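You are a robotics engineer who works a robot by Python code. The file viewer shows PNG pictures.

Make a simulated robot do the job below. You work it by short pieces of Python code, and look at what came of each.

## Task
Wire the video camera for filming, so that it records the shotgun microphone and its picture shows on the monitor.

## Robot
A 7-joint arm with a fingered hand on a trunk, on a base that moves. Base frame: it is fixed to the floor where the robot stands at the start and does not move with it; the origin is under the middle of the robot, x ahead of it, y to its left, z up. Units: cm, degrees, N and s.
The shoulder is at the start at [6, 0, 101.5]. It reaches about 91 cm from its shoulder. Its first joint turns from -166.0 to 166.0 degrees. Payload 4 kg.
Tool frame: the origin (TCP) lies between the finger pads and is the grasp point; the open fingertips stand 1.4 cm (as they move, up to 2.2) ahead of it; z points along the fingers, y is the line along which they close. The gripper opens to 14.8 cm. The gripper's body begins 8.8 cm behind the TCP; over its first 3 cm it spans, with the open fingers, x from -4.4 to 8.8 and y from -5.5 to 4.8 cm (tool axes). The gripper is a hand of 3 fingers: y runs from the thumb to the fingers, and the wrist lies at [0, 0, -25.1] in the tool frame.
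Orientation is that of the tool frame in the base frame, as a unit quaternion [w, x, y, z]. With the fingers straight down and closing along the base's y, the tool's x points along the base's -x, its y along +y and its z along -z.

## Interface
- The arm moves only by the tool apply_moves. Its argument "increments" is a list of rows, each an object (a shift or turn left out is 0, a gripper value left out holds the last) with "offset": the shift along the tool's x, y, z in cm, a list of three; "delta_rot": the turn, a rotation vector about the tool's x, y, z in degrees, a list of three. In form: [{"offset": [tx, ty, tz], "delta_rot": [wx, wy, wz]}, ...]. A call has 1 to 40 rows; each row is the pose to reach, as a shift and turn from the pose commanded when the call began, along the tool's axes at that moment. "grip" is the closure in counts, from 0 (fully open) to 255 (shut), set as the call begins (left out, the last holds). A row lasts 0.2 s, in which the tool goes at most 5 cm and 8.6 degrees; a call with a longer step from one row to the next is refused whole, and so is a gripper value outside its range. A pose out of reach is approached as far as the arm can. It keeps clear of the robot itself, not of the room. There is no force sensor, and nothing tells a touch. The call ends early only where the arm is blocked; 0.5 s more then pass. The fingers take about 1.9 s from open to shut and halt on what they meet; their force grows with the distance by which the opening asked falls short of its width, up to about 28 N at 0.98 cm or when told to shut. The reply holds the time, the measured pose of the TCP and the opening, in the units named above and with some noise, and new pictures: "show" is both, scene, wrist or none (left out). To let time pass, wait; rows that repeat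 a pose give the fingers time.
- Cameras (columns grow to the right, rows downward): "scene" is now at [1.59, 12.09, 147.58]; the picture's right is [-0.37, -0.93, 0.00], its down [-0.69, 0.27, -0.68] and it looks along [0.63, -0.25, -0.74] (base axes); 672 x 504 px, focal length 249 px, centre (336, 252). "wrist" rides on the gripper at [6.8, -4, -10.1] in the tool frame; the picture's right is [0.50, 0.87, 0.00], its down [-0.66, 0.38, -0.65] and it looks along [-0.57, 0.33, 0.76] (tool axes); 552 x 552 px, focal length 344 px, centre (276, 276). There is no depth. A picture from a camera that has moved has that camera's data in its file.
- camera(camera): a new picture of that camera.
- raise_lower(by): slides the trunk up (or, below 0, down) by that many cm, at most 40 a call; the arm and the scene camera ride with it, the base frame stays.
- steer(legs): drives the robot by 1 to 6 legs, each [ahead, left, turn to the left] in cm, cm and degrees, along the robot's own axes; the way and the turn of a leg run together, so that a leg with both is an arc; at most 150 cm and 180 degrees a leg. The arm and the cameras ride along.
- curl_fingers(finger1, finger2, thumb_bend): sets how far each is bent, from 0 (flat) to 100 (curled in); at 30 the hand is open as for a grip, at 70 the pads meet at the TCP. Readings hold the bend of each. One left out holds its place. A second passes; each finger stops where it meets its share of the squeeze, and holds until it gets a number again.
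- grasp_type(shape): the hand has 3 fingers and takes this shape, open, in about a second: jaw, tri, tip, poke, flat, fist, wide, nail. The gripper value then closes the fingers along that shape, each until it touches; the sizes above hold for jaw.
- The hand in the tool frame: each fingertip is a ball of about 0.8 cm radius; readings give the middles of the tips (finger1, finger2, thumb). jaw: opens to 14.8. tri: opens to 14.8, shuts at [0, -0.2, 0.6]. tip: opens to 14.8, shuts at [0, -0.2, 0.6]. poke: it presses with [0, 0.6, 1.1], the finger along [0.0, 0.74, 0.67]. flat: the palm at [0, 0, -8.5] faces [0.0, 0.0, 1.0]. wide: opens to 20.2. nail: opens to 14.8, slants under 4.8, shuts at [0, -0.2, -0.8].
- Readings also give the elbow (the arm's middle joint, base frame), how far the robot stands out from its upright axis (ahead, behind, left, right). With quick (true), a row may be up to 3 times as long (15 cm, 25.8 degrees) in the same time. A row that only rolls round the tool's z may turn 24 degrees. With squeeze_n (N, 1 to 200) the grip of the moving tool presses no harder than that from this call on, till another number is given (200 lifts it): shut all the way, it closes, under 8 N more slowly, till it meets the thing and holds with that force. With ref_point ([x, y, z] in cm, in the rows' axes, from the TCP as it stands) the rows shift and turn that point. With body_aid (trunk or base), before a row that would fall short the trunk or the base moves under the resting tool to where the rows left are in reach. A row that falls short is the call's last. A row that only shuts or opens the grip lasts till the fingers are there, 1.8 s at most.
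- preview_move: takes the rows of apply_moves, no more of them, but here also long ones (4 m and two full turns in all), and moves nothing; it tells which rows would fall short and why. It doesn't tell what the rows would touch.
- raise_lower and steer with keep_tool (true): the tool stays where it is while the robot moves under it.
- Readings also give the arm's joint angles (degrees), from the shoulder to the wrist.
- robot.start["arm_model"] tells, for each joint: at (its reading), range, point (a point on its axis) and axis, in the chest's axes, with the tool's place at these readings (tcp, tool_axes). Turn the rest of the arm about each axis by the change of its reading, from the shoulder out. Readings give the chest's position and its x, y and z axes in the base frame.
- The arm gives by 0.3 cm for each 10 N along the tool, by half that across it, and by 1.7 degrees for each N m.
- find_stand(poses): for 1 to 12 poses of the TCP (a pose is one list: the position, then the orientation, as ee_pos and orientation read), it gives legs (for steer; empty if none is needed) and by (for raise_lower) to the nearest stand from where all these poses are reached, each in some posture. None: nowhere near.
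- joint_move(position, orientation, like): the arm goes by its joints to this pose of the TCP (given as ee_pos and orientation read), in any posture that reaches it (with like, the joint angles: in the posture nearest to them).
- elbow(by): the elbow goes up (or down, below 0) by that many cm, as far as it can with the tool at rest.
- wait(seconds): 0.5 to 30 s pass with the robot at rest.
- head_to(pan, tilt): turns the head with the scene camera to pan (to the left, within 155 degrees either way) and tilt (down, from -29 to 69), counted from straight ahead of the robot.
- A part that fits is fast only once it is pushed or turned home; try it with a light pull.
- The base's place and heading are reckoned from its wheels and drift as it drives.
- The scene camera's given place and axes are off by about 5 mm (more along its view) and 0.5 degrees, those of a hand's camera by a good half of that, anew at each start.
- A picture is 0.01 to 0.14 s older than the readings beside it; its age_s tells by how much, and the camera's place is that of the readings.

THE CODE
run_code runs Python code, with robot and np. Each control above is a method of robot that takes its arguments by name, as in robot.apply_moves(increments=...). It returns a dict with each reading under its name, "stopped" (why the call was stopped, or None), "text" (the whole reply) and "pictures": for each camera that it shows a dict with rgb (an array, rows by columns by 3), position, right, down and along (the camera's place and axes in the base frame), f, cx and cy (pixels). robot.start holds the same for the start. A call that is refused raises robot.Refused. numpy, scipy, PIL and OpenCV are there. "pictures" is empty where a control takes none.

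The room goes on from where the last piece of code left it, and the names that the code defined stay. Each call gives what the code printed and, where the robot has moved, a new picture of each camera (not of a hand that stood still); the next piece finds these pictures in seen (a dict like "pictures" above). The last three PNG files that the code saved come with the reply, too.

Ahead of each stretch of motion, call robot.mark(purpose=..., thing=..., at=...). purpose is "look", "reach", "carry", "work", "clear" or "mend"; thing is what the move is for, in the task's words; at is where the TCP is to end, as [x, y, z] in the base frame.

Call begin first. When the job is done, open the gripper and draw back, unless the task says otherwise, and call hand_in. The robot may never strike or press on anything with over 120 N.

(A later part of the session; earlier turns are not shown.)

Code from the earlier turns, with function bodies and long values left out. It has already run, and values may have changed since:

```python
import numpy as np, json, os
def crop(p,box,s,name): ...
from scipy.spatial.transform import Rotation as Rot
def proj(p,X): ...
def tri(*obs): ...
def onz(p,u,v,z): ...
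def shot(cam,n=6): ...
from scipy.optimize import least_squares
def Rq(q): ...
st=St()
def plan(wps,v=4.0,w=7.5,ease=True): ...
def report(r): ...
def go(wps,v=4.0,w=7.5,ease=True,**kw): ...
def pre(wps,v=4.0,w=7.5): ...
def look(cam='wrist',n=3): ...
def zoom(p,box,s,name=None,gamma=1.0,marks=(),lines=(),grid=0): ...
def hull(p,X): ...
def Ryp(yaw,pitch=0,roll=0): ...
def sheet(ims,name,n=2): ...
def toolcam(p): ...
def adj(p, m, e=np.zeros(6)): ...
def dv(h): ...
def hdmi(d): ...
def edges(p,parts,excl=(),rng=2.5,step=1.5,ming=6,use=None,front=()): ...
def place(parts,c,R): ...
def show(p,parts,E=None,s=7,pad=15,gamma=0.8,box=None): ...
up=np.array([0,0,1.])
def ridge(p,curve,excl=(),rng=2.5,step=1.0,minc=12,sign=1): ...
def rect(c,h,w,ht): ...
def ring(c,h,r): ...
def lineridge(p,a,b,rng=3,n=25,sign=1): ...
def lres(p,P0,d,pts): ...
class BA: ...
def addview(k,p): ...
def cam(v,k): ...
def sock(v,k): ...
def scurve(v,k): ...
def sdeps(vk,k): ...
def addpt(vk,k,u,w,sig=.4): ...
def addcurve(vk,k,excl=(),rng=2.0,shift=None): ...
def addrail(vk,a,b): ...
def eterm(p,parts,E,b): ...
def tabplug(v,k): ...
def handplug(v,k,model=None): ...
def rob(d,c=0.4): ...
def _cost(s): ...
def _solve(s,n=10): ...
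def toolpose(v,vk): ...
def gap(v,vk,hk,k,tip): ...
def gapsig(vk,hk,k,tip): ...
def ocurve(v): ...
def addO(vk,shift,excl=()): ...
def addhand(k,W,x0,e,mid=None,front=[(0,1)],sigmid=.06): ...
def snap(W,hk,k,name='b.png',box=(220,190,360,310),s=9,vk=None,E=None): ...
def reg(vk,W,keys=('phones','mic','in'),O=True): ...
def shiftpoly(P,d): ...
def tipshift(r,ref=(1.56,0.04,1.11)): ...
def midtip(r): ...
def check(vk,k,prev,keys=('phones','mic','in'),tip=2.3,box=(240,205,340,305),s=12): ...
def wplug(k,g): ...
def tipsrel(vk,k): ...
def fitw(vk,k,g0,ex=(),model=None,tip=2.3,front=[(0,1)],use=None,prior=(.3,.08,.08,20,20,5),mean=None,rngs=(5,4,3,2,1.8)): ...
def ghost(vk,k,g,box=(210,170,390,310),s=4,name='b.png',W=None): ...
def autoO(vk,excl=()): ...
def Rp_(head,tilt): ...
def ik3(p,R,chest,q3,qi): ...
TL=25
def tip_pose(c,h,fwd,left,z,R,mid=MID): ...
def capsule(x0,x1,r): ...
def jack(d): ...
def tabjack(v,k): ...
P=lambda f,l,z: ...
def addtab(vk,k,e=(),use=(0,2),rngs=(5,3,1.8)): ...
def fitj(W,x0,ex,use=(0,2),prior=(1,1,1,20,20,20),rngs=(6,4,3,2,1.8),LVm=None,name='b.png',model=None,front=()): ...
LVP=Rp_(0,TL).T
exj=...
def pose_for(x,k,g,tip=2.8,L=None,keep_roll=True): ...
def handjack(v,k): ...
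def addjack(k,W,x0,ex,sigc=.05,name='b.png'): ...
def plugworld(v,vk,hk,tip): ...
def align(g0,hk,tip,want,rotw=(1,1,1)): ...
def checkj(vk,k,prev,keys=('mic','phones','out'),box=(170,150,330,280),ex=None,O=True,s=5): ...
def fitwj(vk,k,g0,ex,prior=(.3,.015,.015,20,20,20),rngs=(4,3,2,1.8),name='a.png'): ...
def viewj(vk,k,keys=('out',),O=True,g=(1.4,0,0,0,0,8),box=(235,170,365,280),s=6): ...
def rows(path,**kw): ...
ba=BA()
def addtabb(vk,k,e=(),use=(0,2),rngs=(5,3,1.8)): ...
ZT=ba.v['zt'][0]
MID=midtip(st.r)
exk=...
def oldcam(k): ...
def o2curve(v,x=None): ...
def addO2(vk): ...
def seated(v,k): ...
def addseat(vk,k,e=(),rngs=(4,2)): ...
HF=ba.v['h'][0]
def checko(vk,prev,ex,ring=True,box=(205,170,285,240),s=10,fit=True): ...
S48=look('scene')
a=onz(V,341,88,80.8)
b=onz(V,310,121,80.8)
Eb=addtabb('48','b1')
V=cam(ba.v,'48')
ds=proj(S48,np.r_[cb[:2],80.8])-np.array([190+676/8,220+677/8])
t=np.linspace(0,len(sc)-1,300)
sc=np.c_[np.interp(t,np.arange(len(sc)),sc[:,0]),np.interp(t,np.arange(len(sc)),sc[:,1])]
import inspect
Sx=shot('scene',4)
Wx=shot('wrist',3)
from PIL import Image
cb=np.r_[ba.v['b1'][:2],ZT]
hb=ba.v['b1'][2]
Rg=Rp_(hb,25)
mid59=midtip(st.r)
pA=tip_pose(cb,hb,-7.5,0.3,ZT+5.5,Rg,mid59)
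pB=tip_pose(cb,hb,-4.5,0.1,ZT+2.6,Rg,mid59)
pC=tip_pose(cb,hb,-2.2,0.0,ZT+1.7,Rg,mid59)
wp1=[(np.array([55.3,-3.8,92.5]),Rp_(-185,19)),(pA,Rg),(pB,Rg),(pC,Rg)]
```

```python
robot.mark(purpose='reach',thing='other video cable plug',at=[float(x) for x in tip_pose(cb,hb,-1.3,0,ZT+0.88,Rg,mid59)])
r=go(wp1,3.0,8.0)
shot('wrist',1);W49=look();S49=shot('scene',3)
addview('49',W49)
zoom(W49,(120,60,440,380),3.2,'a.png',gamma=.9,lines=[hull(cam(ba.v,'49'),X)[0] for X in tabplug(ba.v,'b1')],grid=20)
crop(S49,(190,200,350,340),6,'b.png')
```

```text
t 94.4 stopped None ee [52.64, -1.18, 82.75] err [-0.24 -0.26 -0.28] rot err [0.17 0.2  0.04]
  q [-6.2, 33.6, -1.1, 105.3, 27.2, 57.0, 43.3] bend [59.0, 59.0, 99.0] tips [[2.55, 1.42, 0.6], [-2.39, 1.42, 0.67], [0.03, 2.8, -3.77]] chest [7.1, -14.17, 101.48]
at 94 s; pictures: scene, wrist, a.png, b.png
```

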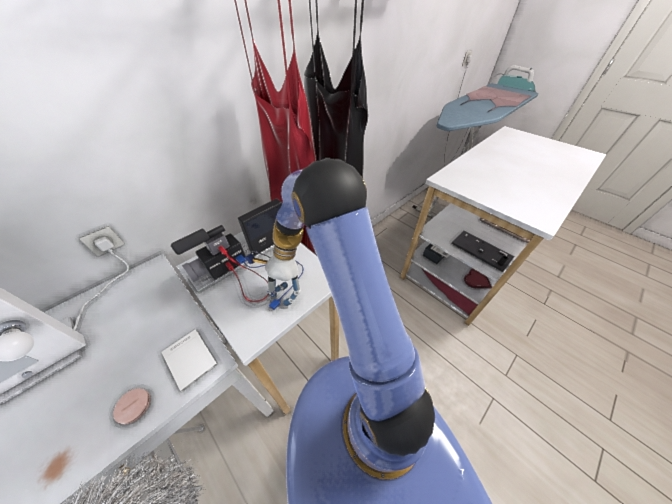

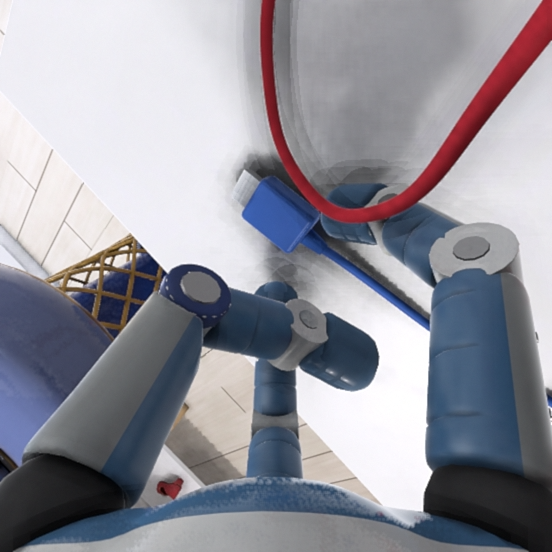

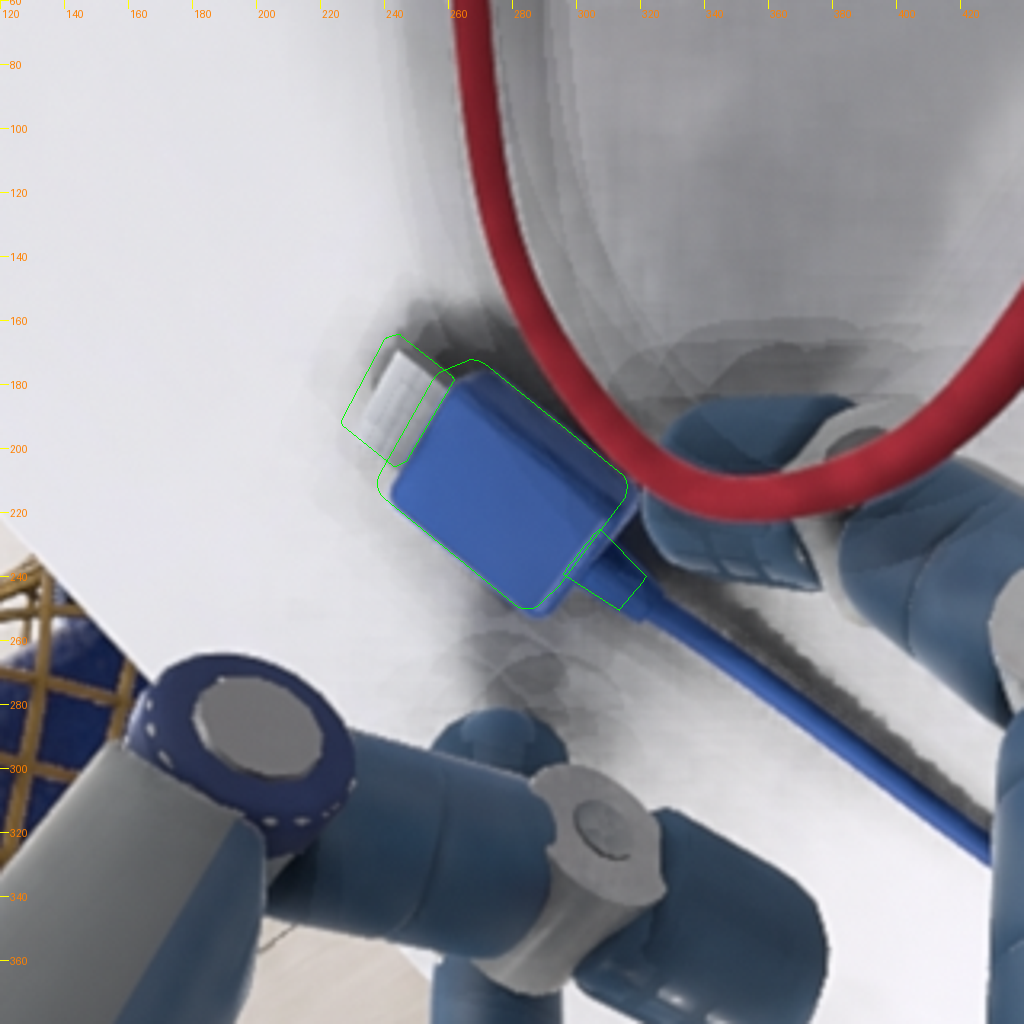

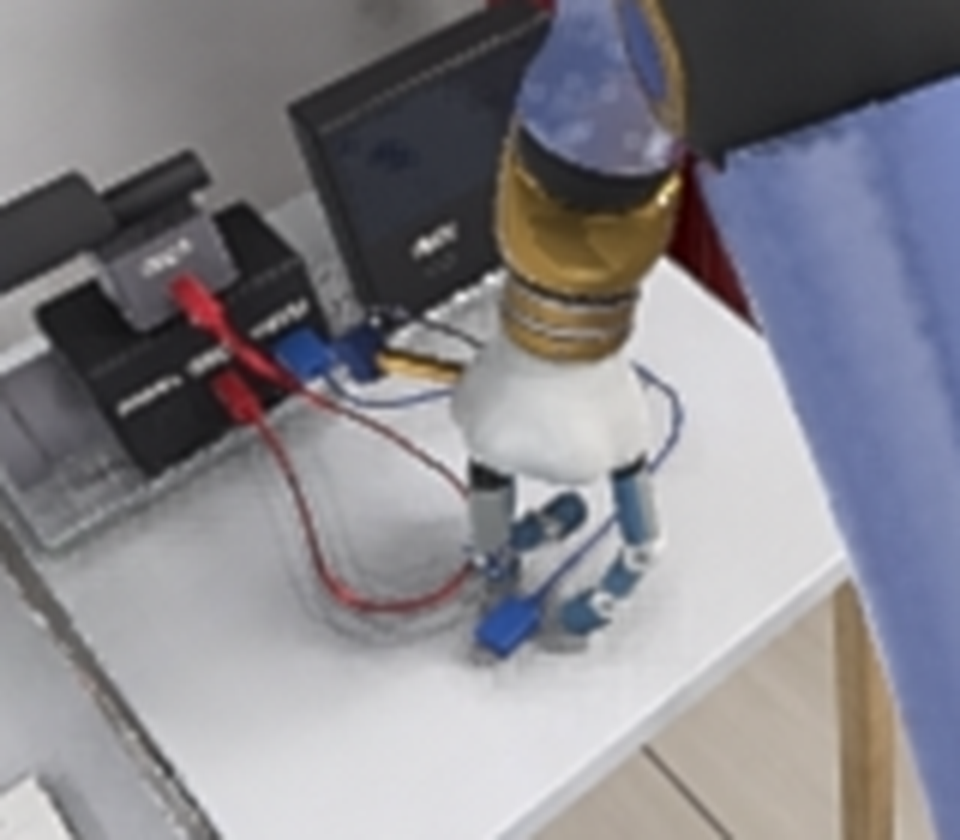

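```python
ex49=[[(268,120),(280,165),(296,190),(314,211),(322,216),(321,228),(335,240),(380,248),(420,248),(420,120)]]
def ffit(W,x0,ex,**k): return fitj(W,x0,ex,model=hdmi(ba.v['D']),front=[(0,1)],**k)
p_,R_=toolpose(ba.v,'49');Rpl=Ryp(hb,ba.v['b1'][3])
c0=R_.T@(np.r_[cb[:2],ZT+0.605]-p_);e0=Rot.from_matrix(LVP.T@R_.T@Rpl).as_euler('ZYX',degrees=True)*[1,-1,1]
print(c0,e0)
x49,E=ffit(W49,np.r_[c0,e0],ex49,rngs=(7,5,3,2,1.8),prior=(1,1,1,20,3,3))
tp=np.array(W49['r']['fingertips'])
print('tips in plug frame',[(LVP@Ryp(*x49[3:])).T@(t-x49[:3]) for t in tp])
print('plug world',p_+R_@x49[:3])
E=addtabb('49','b1',ex49,rngs=(7,4,2))
print(ba.v['b1'],ba.v['zt'],ba.v['e49'])
p_,R_=toolpose(ba.v,'49');Rpl=Ryp(*ba.v['b1'][2:]);cc=np.r_[ba.v['b1'][:2],ba.v['zt'][0]+0.605]
print('tips in plug frame (ba)',[Rpl.T@(p_+R_@t-cc) for t in tp])
print('tool', p_, W49['r']['ee_pos'], st.p)
show(cam(ba.v,'49'),tabplug(ba.v,'b1'),E,s=8).save('a.png')
```

```text
[ 0.42 -0.24  2.44] [-0.03 -1.64 -0.06]
in hand [ 0.49 -0.07  2.24 -0.68 -0.11  1.34] +- [0.01 0.01 0.03 0.52 1.11 1.87]
tips in plug frame [array([-2.02, -2.06,  0.91]), array([-2.05,  2.88,  0.73]), array([-5.15,  0.5 ,  4.22])]
plug world [52.48 -0.06 80.87]
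[ 52.34   0.08 123.52  -0.59] [80.17] [-0.12 -0.11  0.11  0.03 -0.02 -0.03]
tips in plug frame (ba) [array([-2.07, -2.06,  0.83]), array([-2.06,  2.88,  0.77]), array([-5.23,  0.45,  4.16])]
tool [52.51 -1.06 82.77] [52.64, -1.18, 82.75] [52.88 -0.92 83.03]
at 94 s; pictures: b.png, a.png
```

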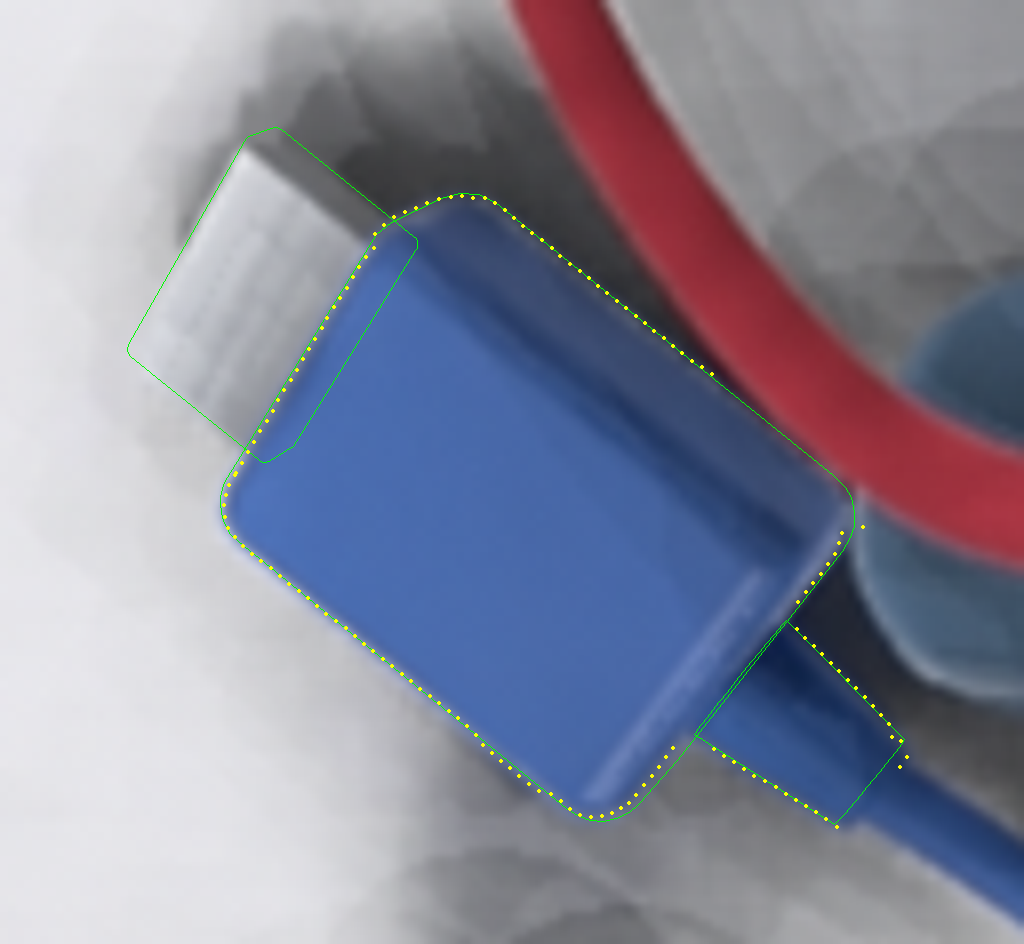

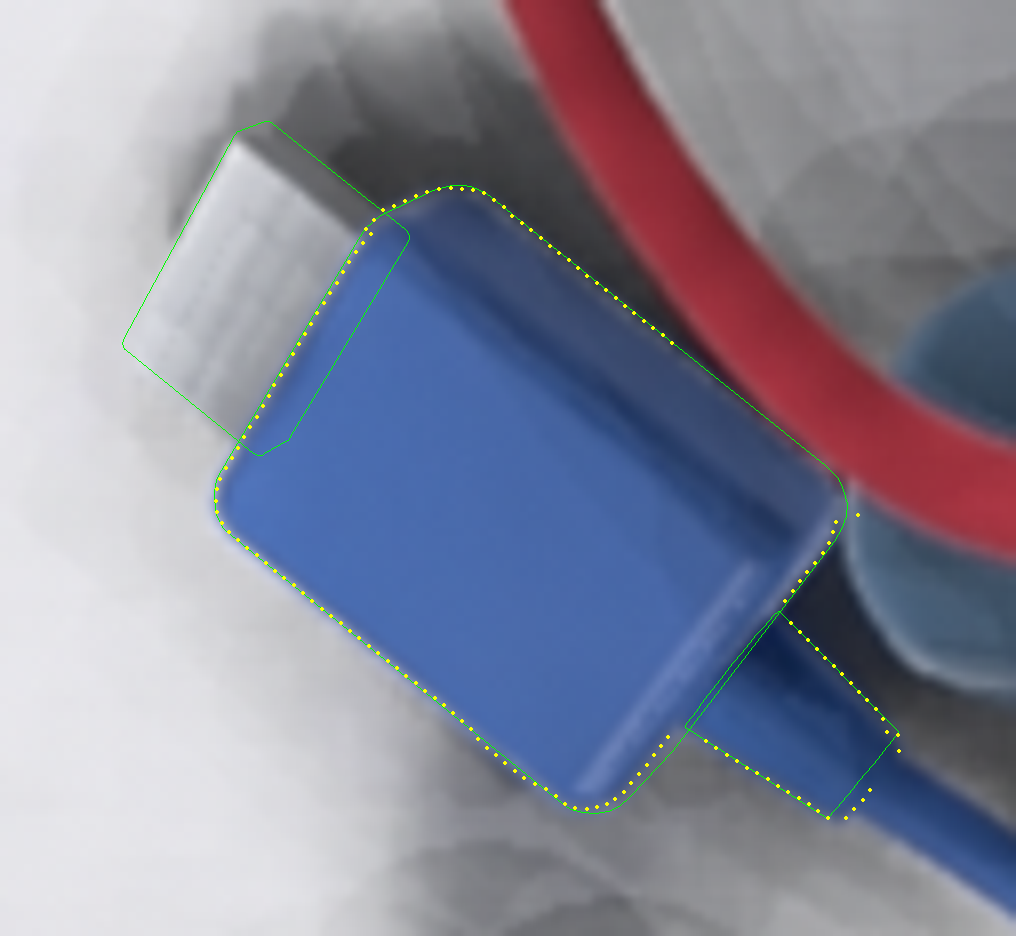

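```python
d=0.92*dv(hb)-0.41*dv(hb+90)-0.53*up
r=go([(st.p+d,st.R)],v=0.6)
shot('wrist',1);W50=look();addview('50',W50)
zoom(W50,(200,130,400,330),5,'a.png',gamma=.9,lines=[hull(cam(ba.v,'50'),X)[0] for X in tabplug(ba.v,'b1')],grid=20)
```

```text
t 95.2 stopped None ee [52.47, 0.08, 82.36] err [-0.24  0.01 -0.14] rot err [ 0.23  0.36 -0.05]
  q [-7.3, 34.0, -0.6, 105.4, 27.7, 56.0, 44.3] bend [59.0, 59.0, 100.0] tips [[2.55, 1.42, 0.6], [-2.39, 1.42, 0.67], [0.03, 2.8, -3.77]] chest [7.09, -14.16, 101.48]
at 95 s; pictures: scene, wrist, a.png
```

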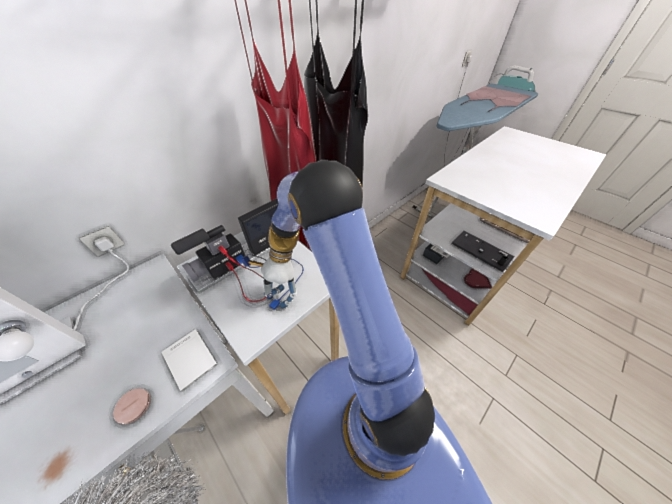

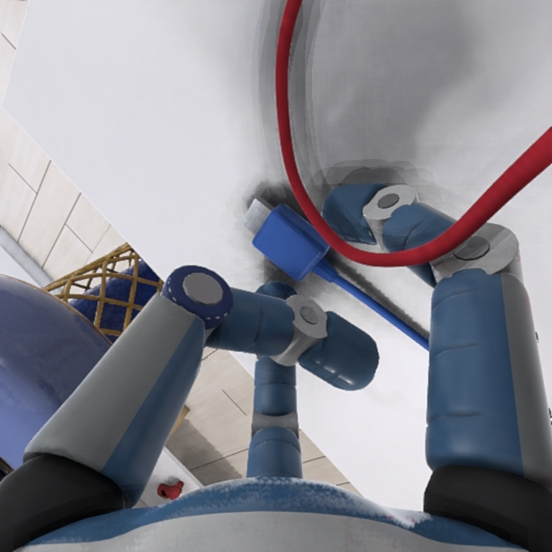

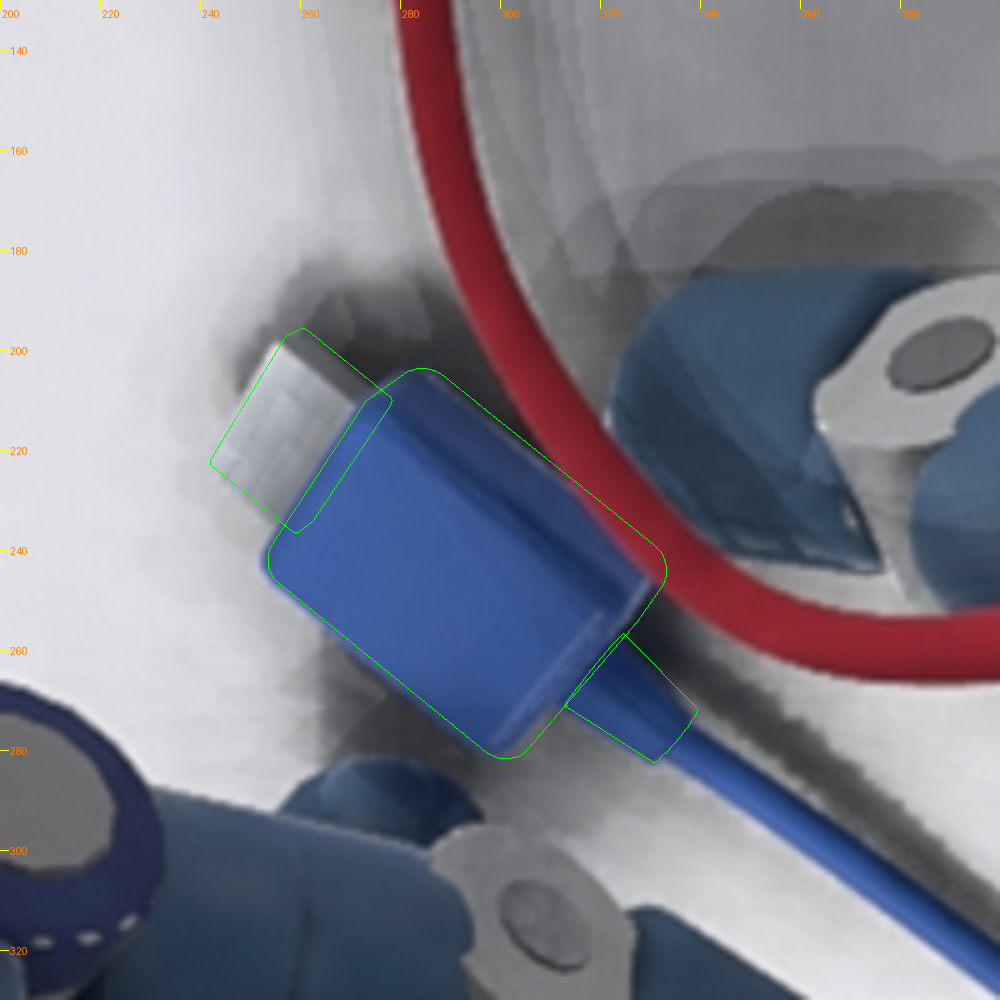

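```python
ex50=[[(280,150),(290,190),(303,213),(316,233),(332,250),(350,262),(380,269),(420,268),(420,150)],[(252,296),(265,281),(283,279),(299,293),(299,310),(252,310)]]
E=addtabb('50','b1',ex50,rngs=(5,3,1.8))
print(ba.v['b1'],ba.v['zt'],ba.v['e50'])
tp=np.array(W50['r']['fingertips'])
p_,R_=toolpose(ba.v,'50');Rpl=Ryp(*ba.v['b1'][2:]);cc=np.r_[ba.v['b1'][:2],ba.v['zt'][0]+0.605]
print('tips in plug frame (ba)',[Rpl.T@(p_+R_@t-cc) for t in tp])
c0=R_.T@(cc-p_);e0=Rot.from_matrix(LVP.T@R_.T@Rpl).as_euler('ZYX',degrees=True)*[1,-1,1]
print(c0,e0)
x50,E=ffit(W50,np.r_[c0,e0],ex50,rngs=(3,2,1.8),prior=(1,1,1,20,2,2))
print('tips in plug frame',[(LVP@Ryp(*x50[3:])).T@(t-x50[:3]) for t in tp])
print('tip z by readings',[(np.array(W50['r']['ee_pos'])+Rq(W50['r']['orientation'])@t)[2]-ba.v['zt'][0] for t in tp])
```

```text
[ 52.34   0.09 123.51  -0.86] [80.17] [ 0.05 -0.    0.04  0.01  0.02 -0.03]
tips in plug frame (ba) [array([-0.97, -2.57,  0.44]), array([-0.95,  2.37,  0.37]), array([-4.14, -0.06,  3.75])]
[-0.02  0.74  1.42] [-0.2  -1.09  0.01]
in hand [-0.01  0.73  1.41 -0.03 -1.52  0.95] +- [0.02 0.01 0.03 0.41 0.75 1.56]
tips in plug frame [array([-0.97, -2.55,  0.46]), array([-0.95,  2.38,  0.32]), array([-4.16,  0.02,  3.71])]
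tip z by readings [np.float64(1.0271309170100693), np.float64(0.9786132131393686), np.float64(4.390549166268968)]
at 95 s; pictures: b.png
```

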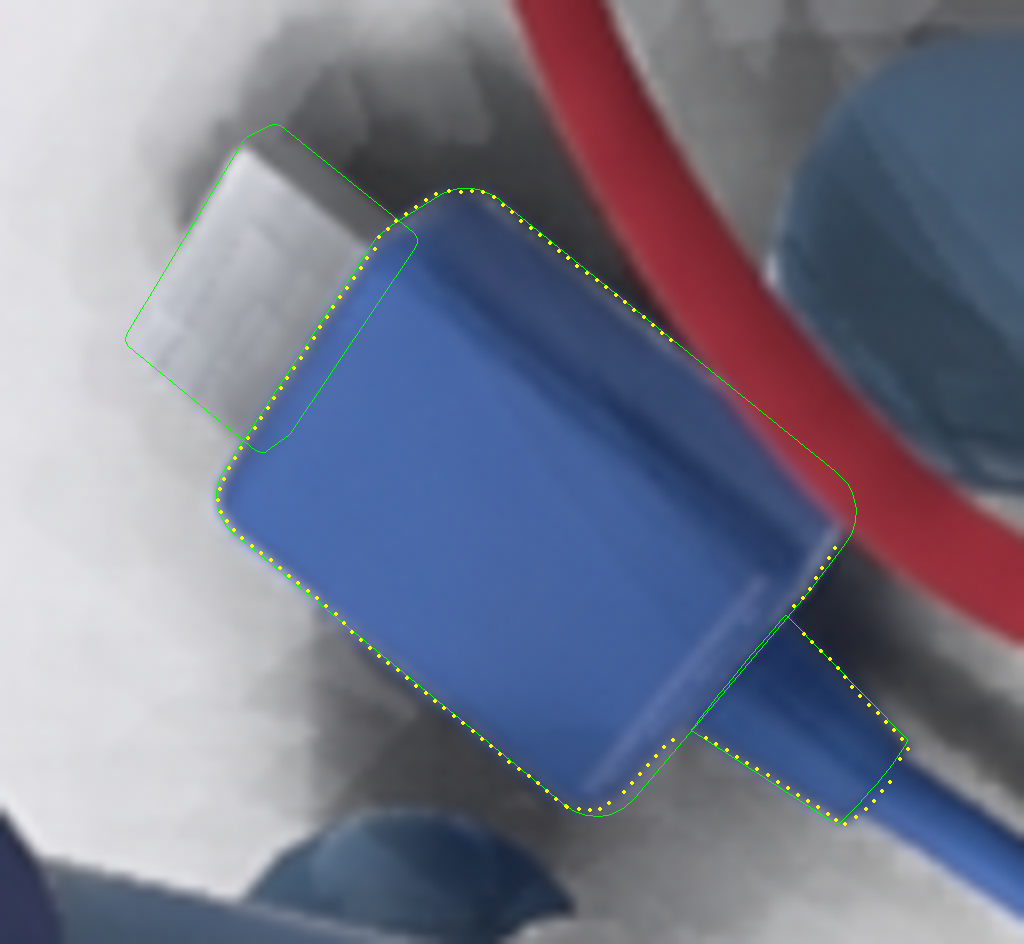

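```python
r=go([(st.p-0.12*dv(hb)+0.06*dv(hb+90)-0.17*up,st.R)],v=0.6)
r=robot.curl_fingers(finger1=66,finger2=66);report(r)
shot('wrist',1);W51=look();addview('51',W51)
zoom(W51,(200,130,400,330),5,'a.png',gamma=.9,lines=[hull(cam(ba.v,'51'),X)[0] for X in tabplug(ba.v,'b1')],grid=20)
```

```text
t 95.8 stopped None ee [52.45, -0.06, 82.4] err [-0.28 -0.    0.07] rot err [ 0.23  0.36 -0.05]
  q [-7.1, 34.2, -0.6, 105.3, 27.7, 56.0, 44.1] bend [59.0, 59.0, 99.0] tips [[2.55, 1.42, 0.6], [-2.39, 1.42, 0.67], [0.03, 2.8, -3.77]] chest [7.09, -14.17, 101.48]
t 97.0 stopped None ee [52.45, -0.04, 82.42] err [-0.28  0.02  0.09] rot err [ 0.02  0.3  -0.04]
  q [-7.2, 34.2, -0.6, 105.3, 27.7, 56.0, 44.1] bend [65.0, 65.0, 100.0] tips [[1.5, 0.56, 0.74], [-1.68, 0.68, 0.69], [0.03, 2.8, -3.77]] chest [7.09, -14.16, 101.48]
at 97 s; pictures: scene, wrist, a.png
```

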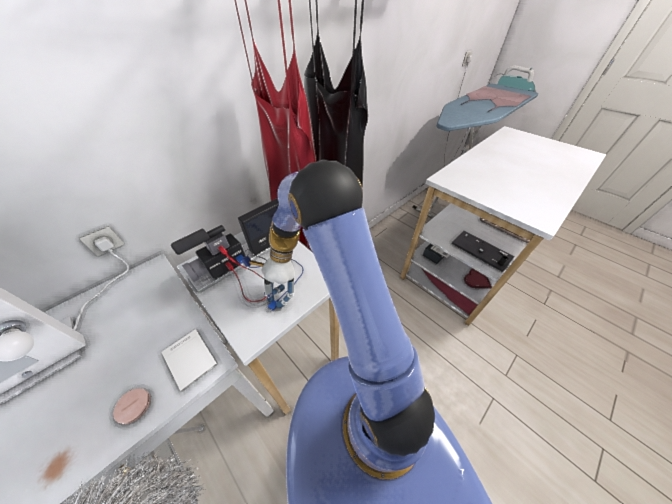

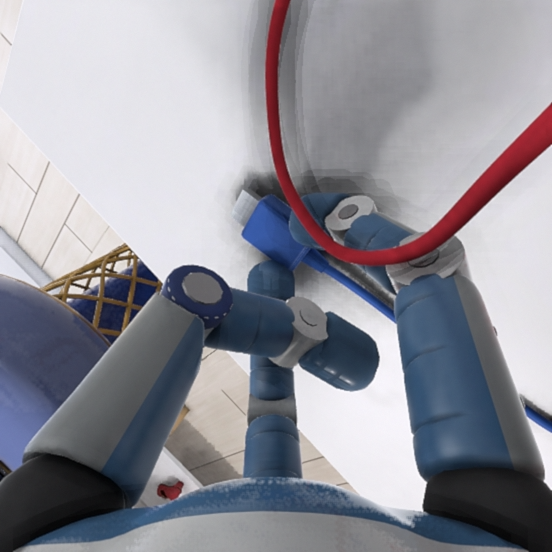

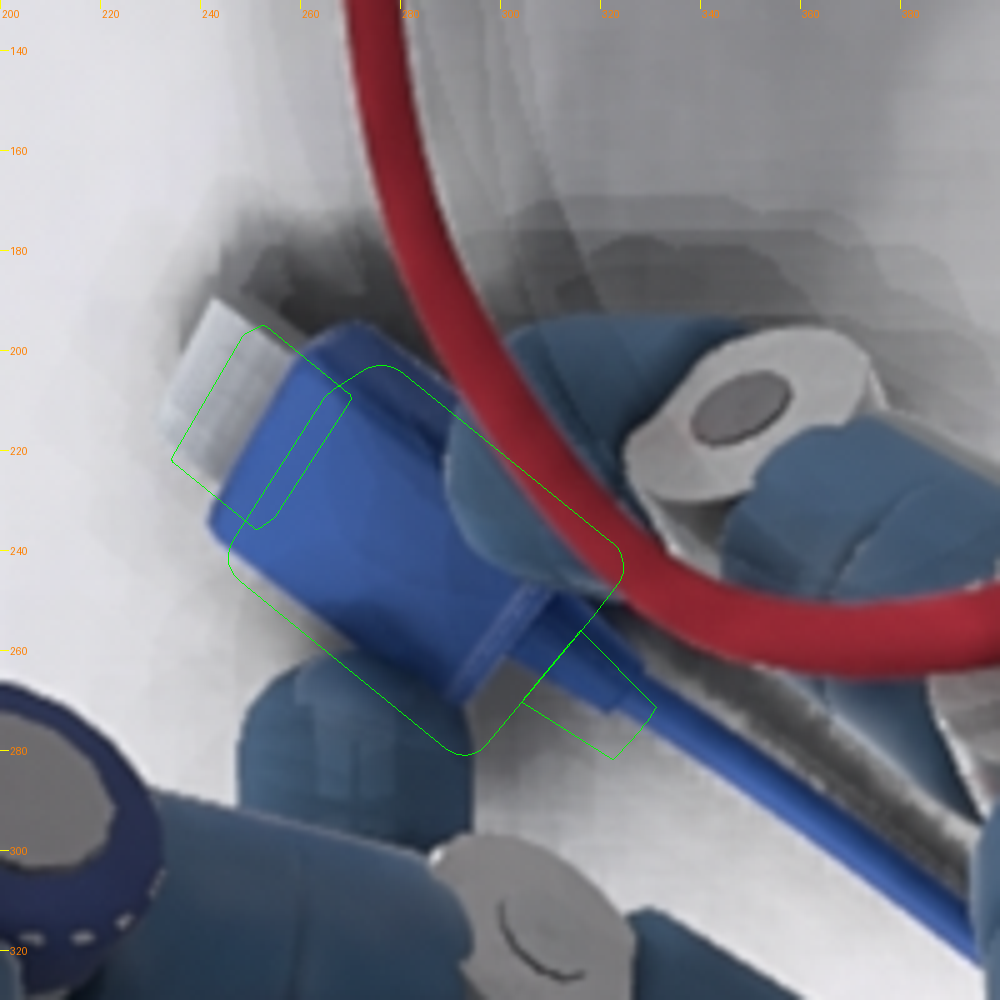

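```python
ex51=[[(266,130),(273,175),(289,208),(287,222),(291,238),(303,248),(322,253),(345,262),(380,269),(420,268),(420,130)],[(245,275),(254,263),(268,258),(285,260),(296,272),(297,300),(245,300)]]
x51,E=ffit(W51,[0,0.3,1.5,0,0,0],ex51,rngs=(6,4,3,2,1.8),prior=(1,1,1,20,20,20))
tp=np.array(W51['r']['fingertips'])
print('tips in plug frame',[(LVP@Ryp(*x51[3:])).T@(t-x51[:3]) for t in tp])
p_,R_=toolpose(ba.v,'51');print('plug world',p_+R_@x51[:3],'height',(p_+R_@x51[:3])[2]-ba.v['zt'][0])
```

```text
in hand [ 0.15  0.14  1.44 -0.05  2.51 -8.61] +- [0.02 0.01 0.03 0.4  0.79 1.41]
tips in plug frame [array([-0.66, -1.41,  0.28]), array([-0.79,  1.73,  0.76]), array([-4.45, -0.46,  3.77])]
plug world [52.44  0.53 81.01] height 0.8320986442085143
at 97 s; pictures: b.png
```

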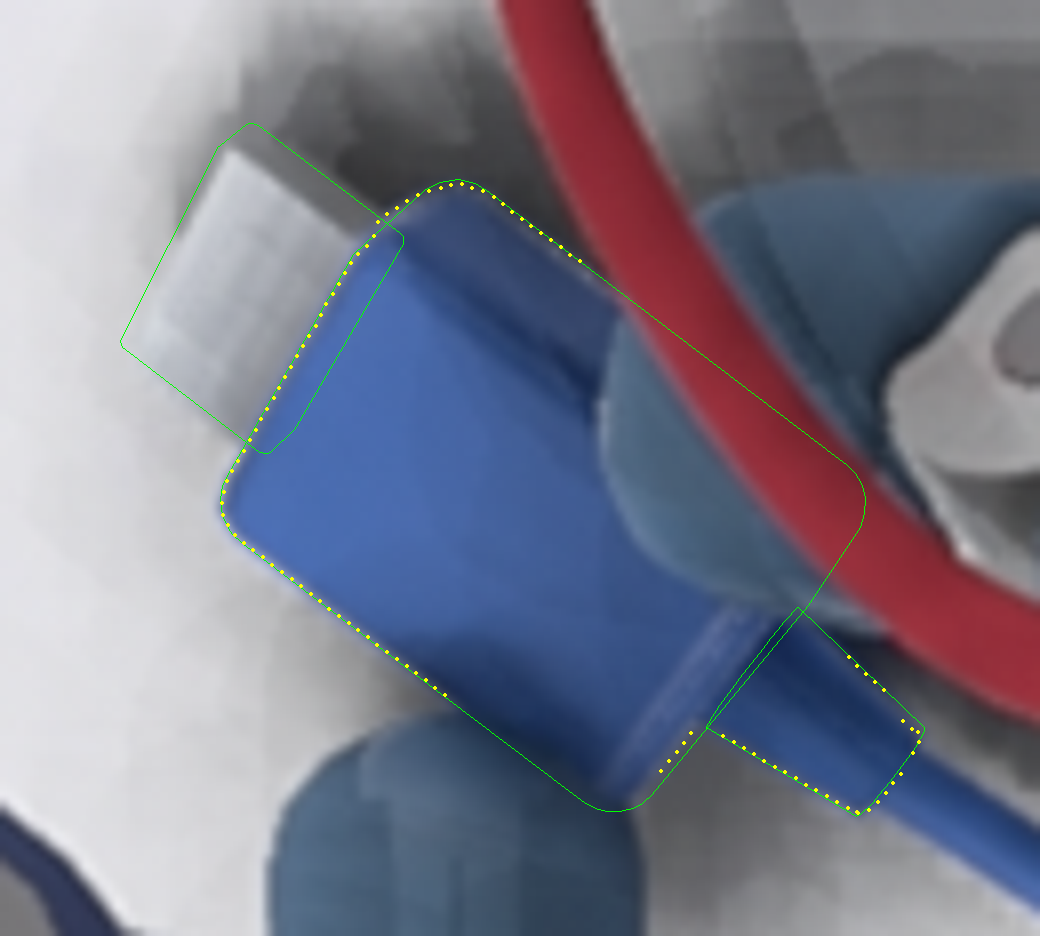

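```python
def hdmi2(d,n):
    M=hdmi(d);L=d[0];Ln,Wn,zt_=n
    pl=np.array([[x,y,z] for x in (L/2-0.1,L/2+Ln) for y in(-Wn/2,Wn/2) for z in(zt_,zt_-0.004)])
    return [M[0],pl,M[2]]
n0=np.array([0.89,1.42,0.19])
ims=[]
for vk,ex in(('49',ex49),('50',ex50)):
    V=cam(ba.v,vk);cc=np.r_[ba.v['b1'][:2],ba.v['zt'][0]+0.605];Rpl=Ryp(*ba.v['b1'][2:])
    M=place(hdmi2(ba.v['D'],n0),cc,Rpl);E=edges(V,M,ex,rng=2.5,ming=4,front=[(0,1)],step=1.0)
    u=proj(V,cc+Rpl@[1.8,0,0]);box=tuple(int(q) for q in np.r_[u-30,u+30])
    ims.append(show(V,M,E,s=10,box=box,gamma=1.5))
V=adj(toolcam(W51),ba.v['m']);M=place(hdmi2(ba.v['D'],n0),x51[:3],LVP@Ryp(*x51[3:]));E=edges(V,M,ex51,rng=3,ming=4,front=[(0,1)],step=1.0)
ims.append(show(V,M,E,s=10,box=(222,180,282,240),gamma=1.5));ims.append(zoom(W51,(222,180,282,240),10,gamma=1.5))
sheet(ims,'a.png')
Vx=adj(Wx,ba.v['m'])
pts=[(305,124),(275,155),(245,183),(222,211),(207,237),(208,257),(222,277),(237,288)]
P=np.array([onz(Vx,q,ZT+0.2) for q in pts]);print(P.round(1))
pts2=[(310,297),(340,293),(370,294),(392,303),(405,322)]
print(np.array([onz(Vx,q,z) for q,z in zip(pts2,ZT+np.array([1,2,3.3,4.3,4.7]))]).round(1))
print(sock(ba.v,'video')-3.7*dv(HF))
```

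```text
Traceback (most recent call last):
  File "code93", line 17, in <module>
    P=np.array([onz(Vx,q,ZT+0.2) for q in pts]);print(P.round(1))
                ~~~^^^^^^^^^^^^^
TypeError: onz() missing 1 required positional argument: 'z'
at 97 s; pictures: a.png
```

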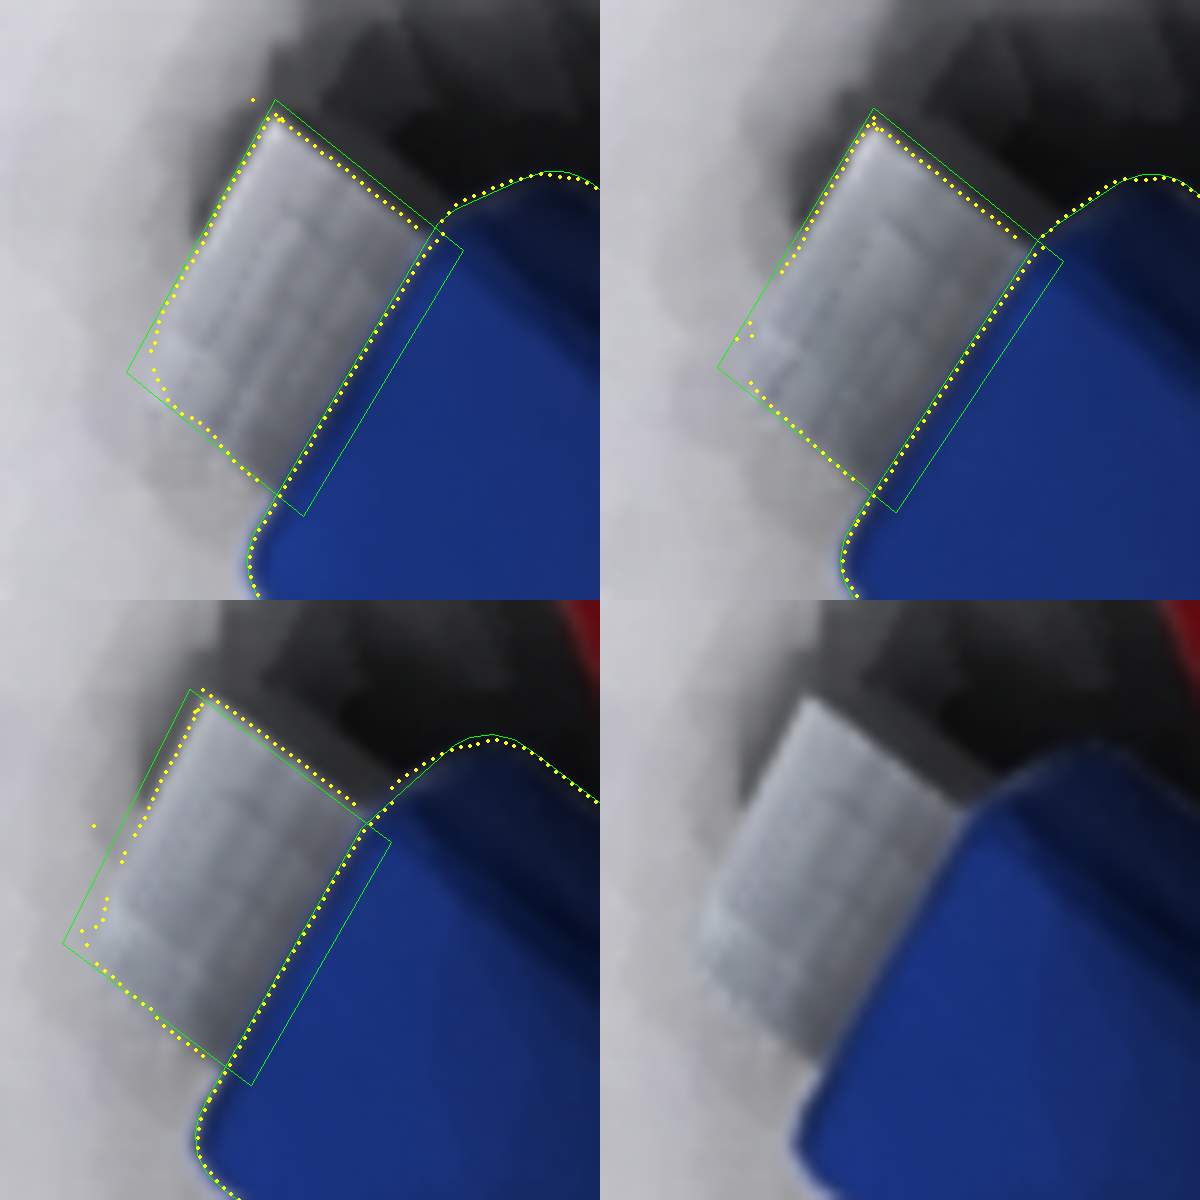

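```python
dat=[]
for vk,ex in(('49',ex49),('50',ex50)):
    V=cam(ba.v,vk);cc=np.r_[ba.v['b1'][:2],ba.v['zt'][0]+0.605];Rpl=Ryp(*ba.v['b1'][2:])
    M=place(hdmi2(ba.v['D'],n0),cc,Rpl);E=edges(V,M,ex,rng=2.5,ming=4,front=[(0,1)],step=1.0);dat.append((V,E))
D0=ba.v['D'].copy()
def res(z):
    D=D0.copy();D[:4]=z[:4];D[7:]=z[4:7];n=z[7:10];o=[]
    for j,(V,E) in enumerate(dat):
        c=cc+z[10+3*j:13+3*j];o.append(eterm(V,place(hdmi2(D,n),c,Ryp(ba.v['b1'][2]+z[16],z[17])),E,ba.v['eb'][0]))
    return np.r_[np.concatenate(o),(z[:3]-[2.8,2.1,1.2])/.01,(z[3]-.27)/.05,(z[4:7]-D0[7:])/.1,(z[7:10]-[.9,1.4,.22])/[.05,.05,.04],z[10:16]/.1,z[16]/2,z[17]/1]
s=least_squares(res,np.r_[D0[:4],D0[7:],n0,np.zeros(8)]);print(s.x.round(3),np.sqrt(np.diag(np.linalg.inv(s.jac.T@s.jac))).round(3))
D2=D0.copy();D2[:4]=s.x[:4];D2[7:]=s.x[4:7];n2=s.x[7:10]
def hfit(W,x0,ex,sigc=None,rngs=(4,3,2,1.8),name='b.png',prior=(1,1,1,20,20,20)):
    V=adj(toolcam(W),ba.v['m']);M=hdmi2(D2,n2);x=np.array(x0,float);x0=x.copy();tp=np.array(W['r']['fingertips'][:2]).mean(0)
    mk=lambda x:place(M,x[:3],LVP@Ryp(*x[3:]))
    for rng in rngs:
        E=edges(V,mk(x),ex,rng=rng,ming=4,front=[(0,1)])
        s=least_squares(lambda x:np.r_[eterm(V,mk(x),E,ba.v['eb'][0]),(x-x0)/prior,((LVP@Ryp(*x[3:])).T@(tp-x[:3]))[1]/(sigc or 1e3)],x,max_nfev=20);x=s.x
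    print('in hand',x,'+-',np.sqrt(np.diag(np.linalg.inv(s.jac.T@s.jac))),'cost',round(s.cost,1))
    print('   tips in plug frame',[(LVP@Ryp(*x[3:])).T@(t-x[:3]) for t in np.array(W['r']['fingertips'][:2])])
    show(V,mk(x),E,s=8,gamma=.8).save(name);return x,E
x,E=hfit(W50,x50,ex50,name='a.png')
x,E=hfit(W51,x51,ex51)
x51b,E=hfit(W51,x51,ex51,sigc=.04)
print('height',(p_+R_@x51b[:3])[2]-ba.v['zt'][0])
```

```text
[ 2.78  2.11  1.2   0.26  0.97  0.41  0.27  0.87  1.37  0.22 -0.03 -0.01 -0.06 -0.05 -0.01 -0.09 -0.33 -0.25] [0.01 0.01 0.01 0.01 0.01 0.01 0.01 0.01 0.01 0.01 0.02 0.01 0.05 0.02 0.01 0.05 0.27 0.52]
in hand [-0.08  0.76  1.52 -0.68 -0.23  0.45] +- [0.01 0.01 0.02 0.37 0.66 0.94] cost 12.8
   tips in plug frame [array([-0.96, -2.63,  0.58]), array([-0.99,  2.31,  0.47])]
in hand [ 0.02  0.2   1.69  1.55 -0.95 -0.38] +- [0.01 0.01 0.02 0.36 0.64 0.8 ] cost 11.9
   tips in plug frame [array([-0.78, -1.47,  0.69]), array([-0.82,  1.71,  0.7 ])]
in hand [ 0.    0.2   1.71  1.3  -0.59 -0.86] +- [0.01 0.01 0.02 0.35 0.62 0.8 ] cost 15.7
   tips in plug frame [array([-0.77, -1.49,  0.7 ]), array([-0.83,  1.69,  0.74])]
height 0.5622432735322178
at 97 s; pictures: a.png, b.png
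```

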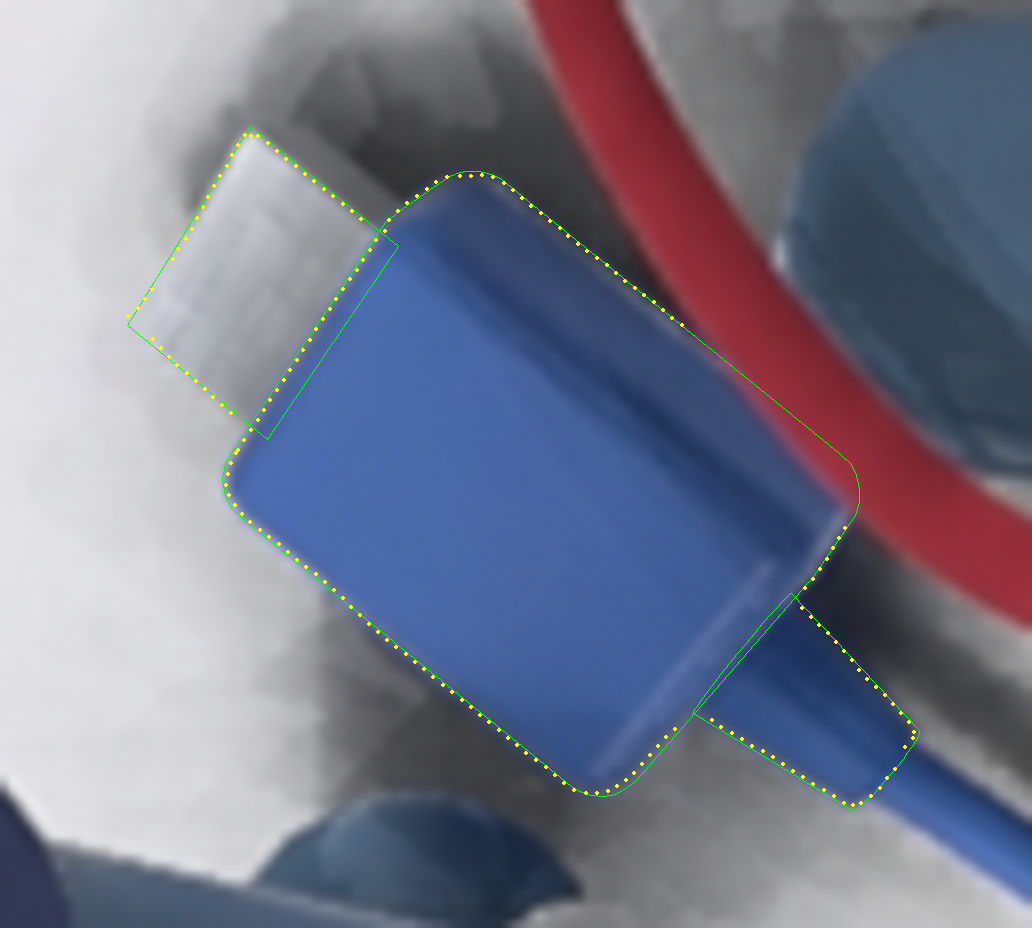

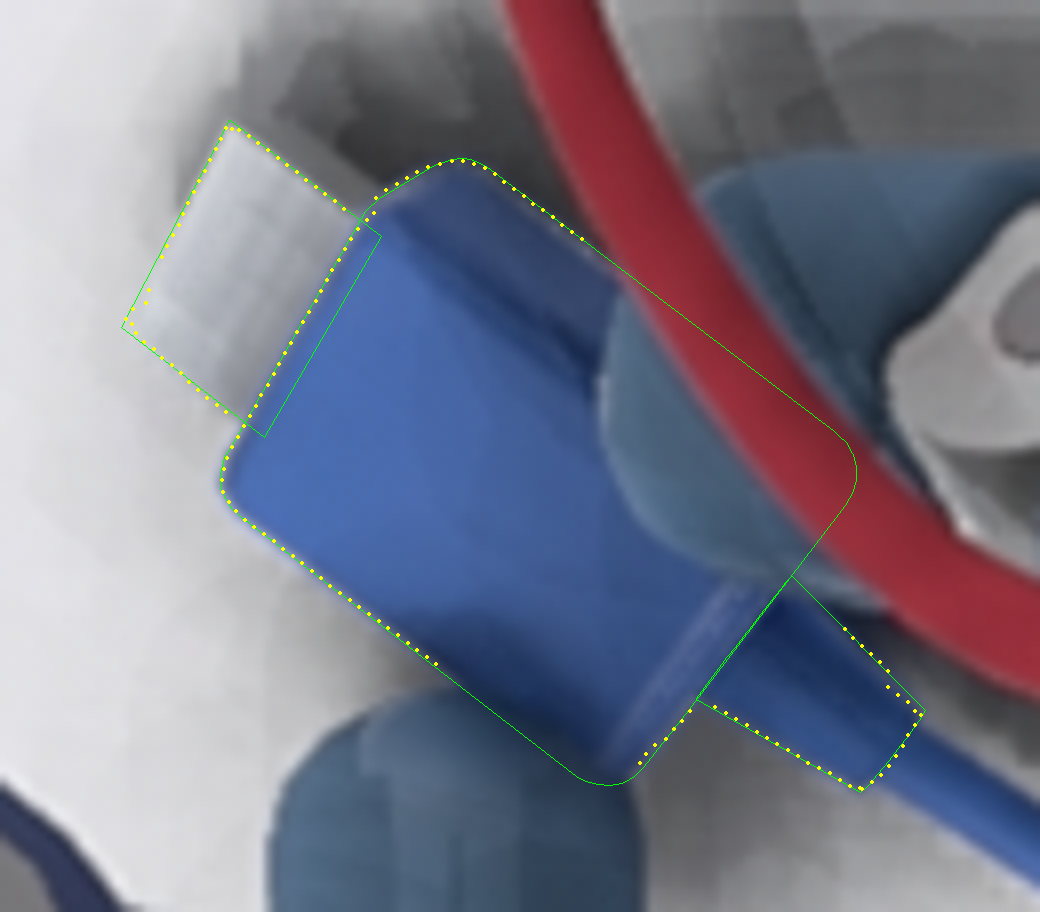

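```python
pts=[(305,124),(275,155),(245,183),(222,211),(207,237),(208,257),(222,277),(237,288)]
P=np.array([onz(Vx,*q,ZT+0.2) for q in pts])
pts2=[(310,297),(340,293),(370,294),(392,303),(405,322)]
P2=np.array([onz(Vx,*q,z) for q,z in zip(pts2,ZT+np.array([1.2,2.2,3.3,4.3,4.7]))])
PP=np.r_[P,P2];print(PP.round(1),'len',np.linalg.norm(np.diff(PP,axis=0),axis=1).sum())
rearV=sock(ba.v,'video')-3.7*dv(HF);print(rearV)
HF=ba.v['h'][0]
pF,RF=pose_for(x51b,'in',[-2.0,0,0.1,0,0,0],tip=2.3,keep_roll=False);print(pF,Rot.from_matrix(RF@Rp_(HF,25).T).as_rotvec(degrees=True))
p0=st.p.copy()
wpa=[(p0-0.5*dv(hb)+0.5*dv(hb+90)+0.7*up,st.R),(p0-2.5*dv(hb)+3.5*dv(hb+90)+2.2*up,Rp_(hb+14,25))]
wpb=[(np.array([47.5,-10.5,87.]),Rp_(195,25)),(np.array([51,-16.,88.5]),Rp_(260,25)),(np.array([60,-16,88.]),Rp_(325,25)),(pF-4*dv(HF)+0.9*up-0.3*dv(HF+90),Rp_(375,25)),(pF,RF)]
for p,R in wpa+wpb: print(p.round(1),np.linalg.norm(p+R@[0,2.5,2.6]-rearV).round(1))
print(len(plan(wpa+wpb,3,8)))
pre(wpa+wpb,3,8)
```

```text
[[ 53.3  -1.4  80.4]
 [ 55.2  -4.   80.4]
 [ 57.1  -6.8  80.4]
 [ 59.4  -9.5  80.4]
 [ 61.8 -11.6  80.4]
 [ 64.  -12.1  80.4]
 [ 66.4 -11.3  80.4]
 [ 67.8 -10.   80.4]
 [ 68.3  -2.6  81.4]
 [ 67.2   0.3  82.4]
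 [ 66.5   2.9  83.5]
 [ 66.7   4.5  84.5]
 [ 68.4   5.5  84.9]] len 37.58314451082073
[68.27  5.61 84.93]
[73.07 -9.26 86.04] [ 1.02 -0.21 -1.3 ]
[52.6 -0.8 83. ] 17.5
[51.2 -4.1 84.5] 19.7
[ 47.5 -10.5  87. ] 25.2
[ 51.  -16.   88.5] 26.6
[ 60. -16.  88.] 22.9
[ 69.5 -11.   86.9] 17.0
[73.1 -9.3 86. ] 15.8
35
would fall short: row 24 (row 24: joint 7 at its end (1 is at the shoulder); short by 0.1 cm and 8.0 degrees; another posture of the arm reaches the last pose; with body_aid the robot looks for a place from which the rows are in reach)
fingertips at the last pose, as now bent (base frame): [[73.3, -10.8, 85.1], [72.1, -7.9, 85.1], [69.1, -10.8, 88.3]]
at 97 s; pictures: scene, wrist
```

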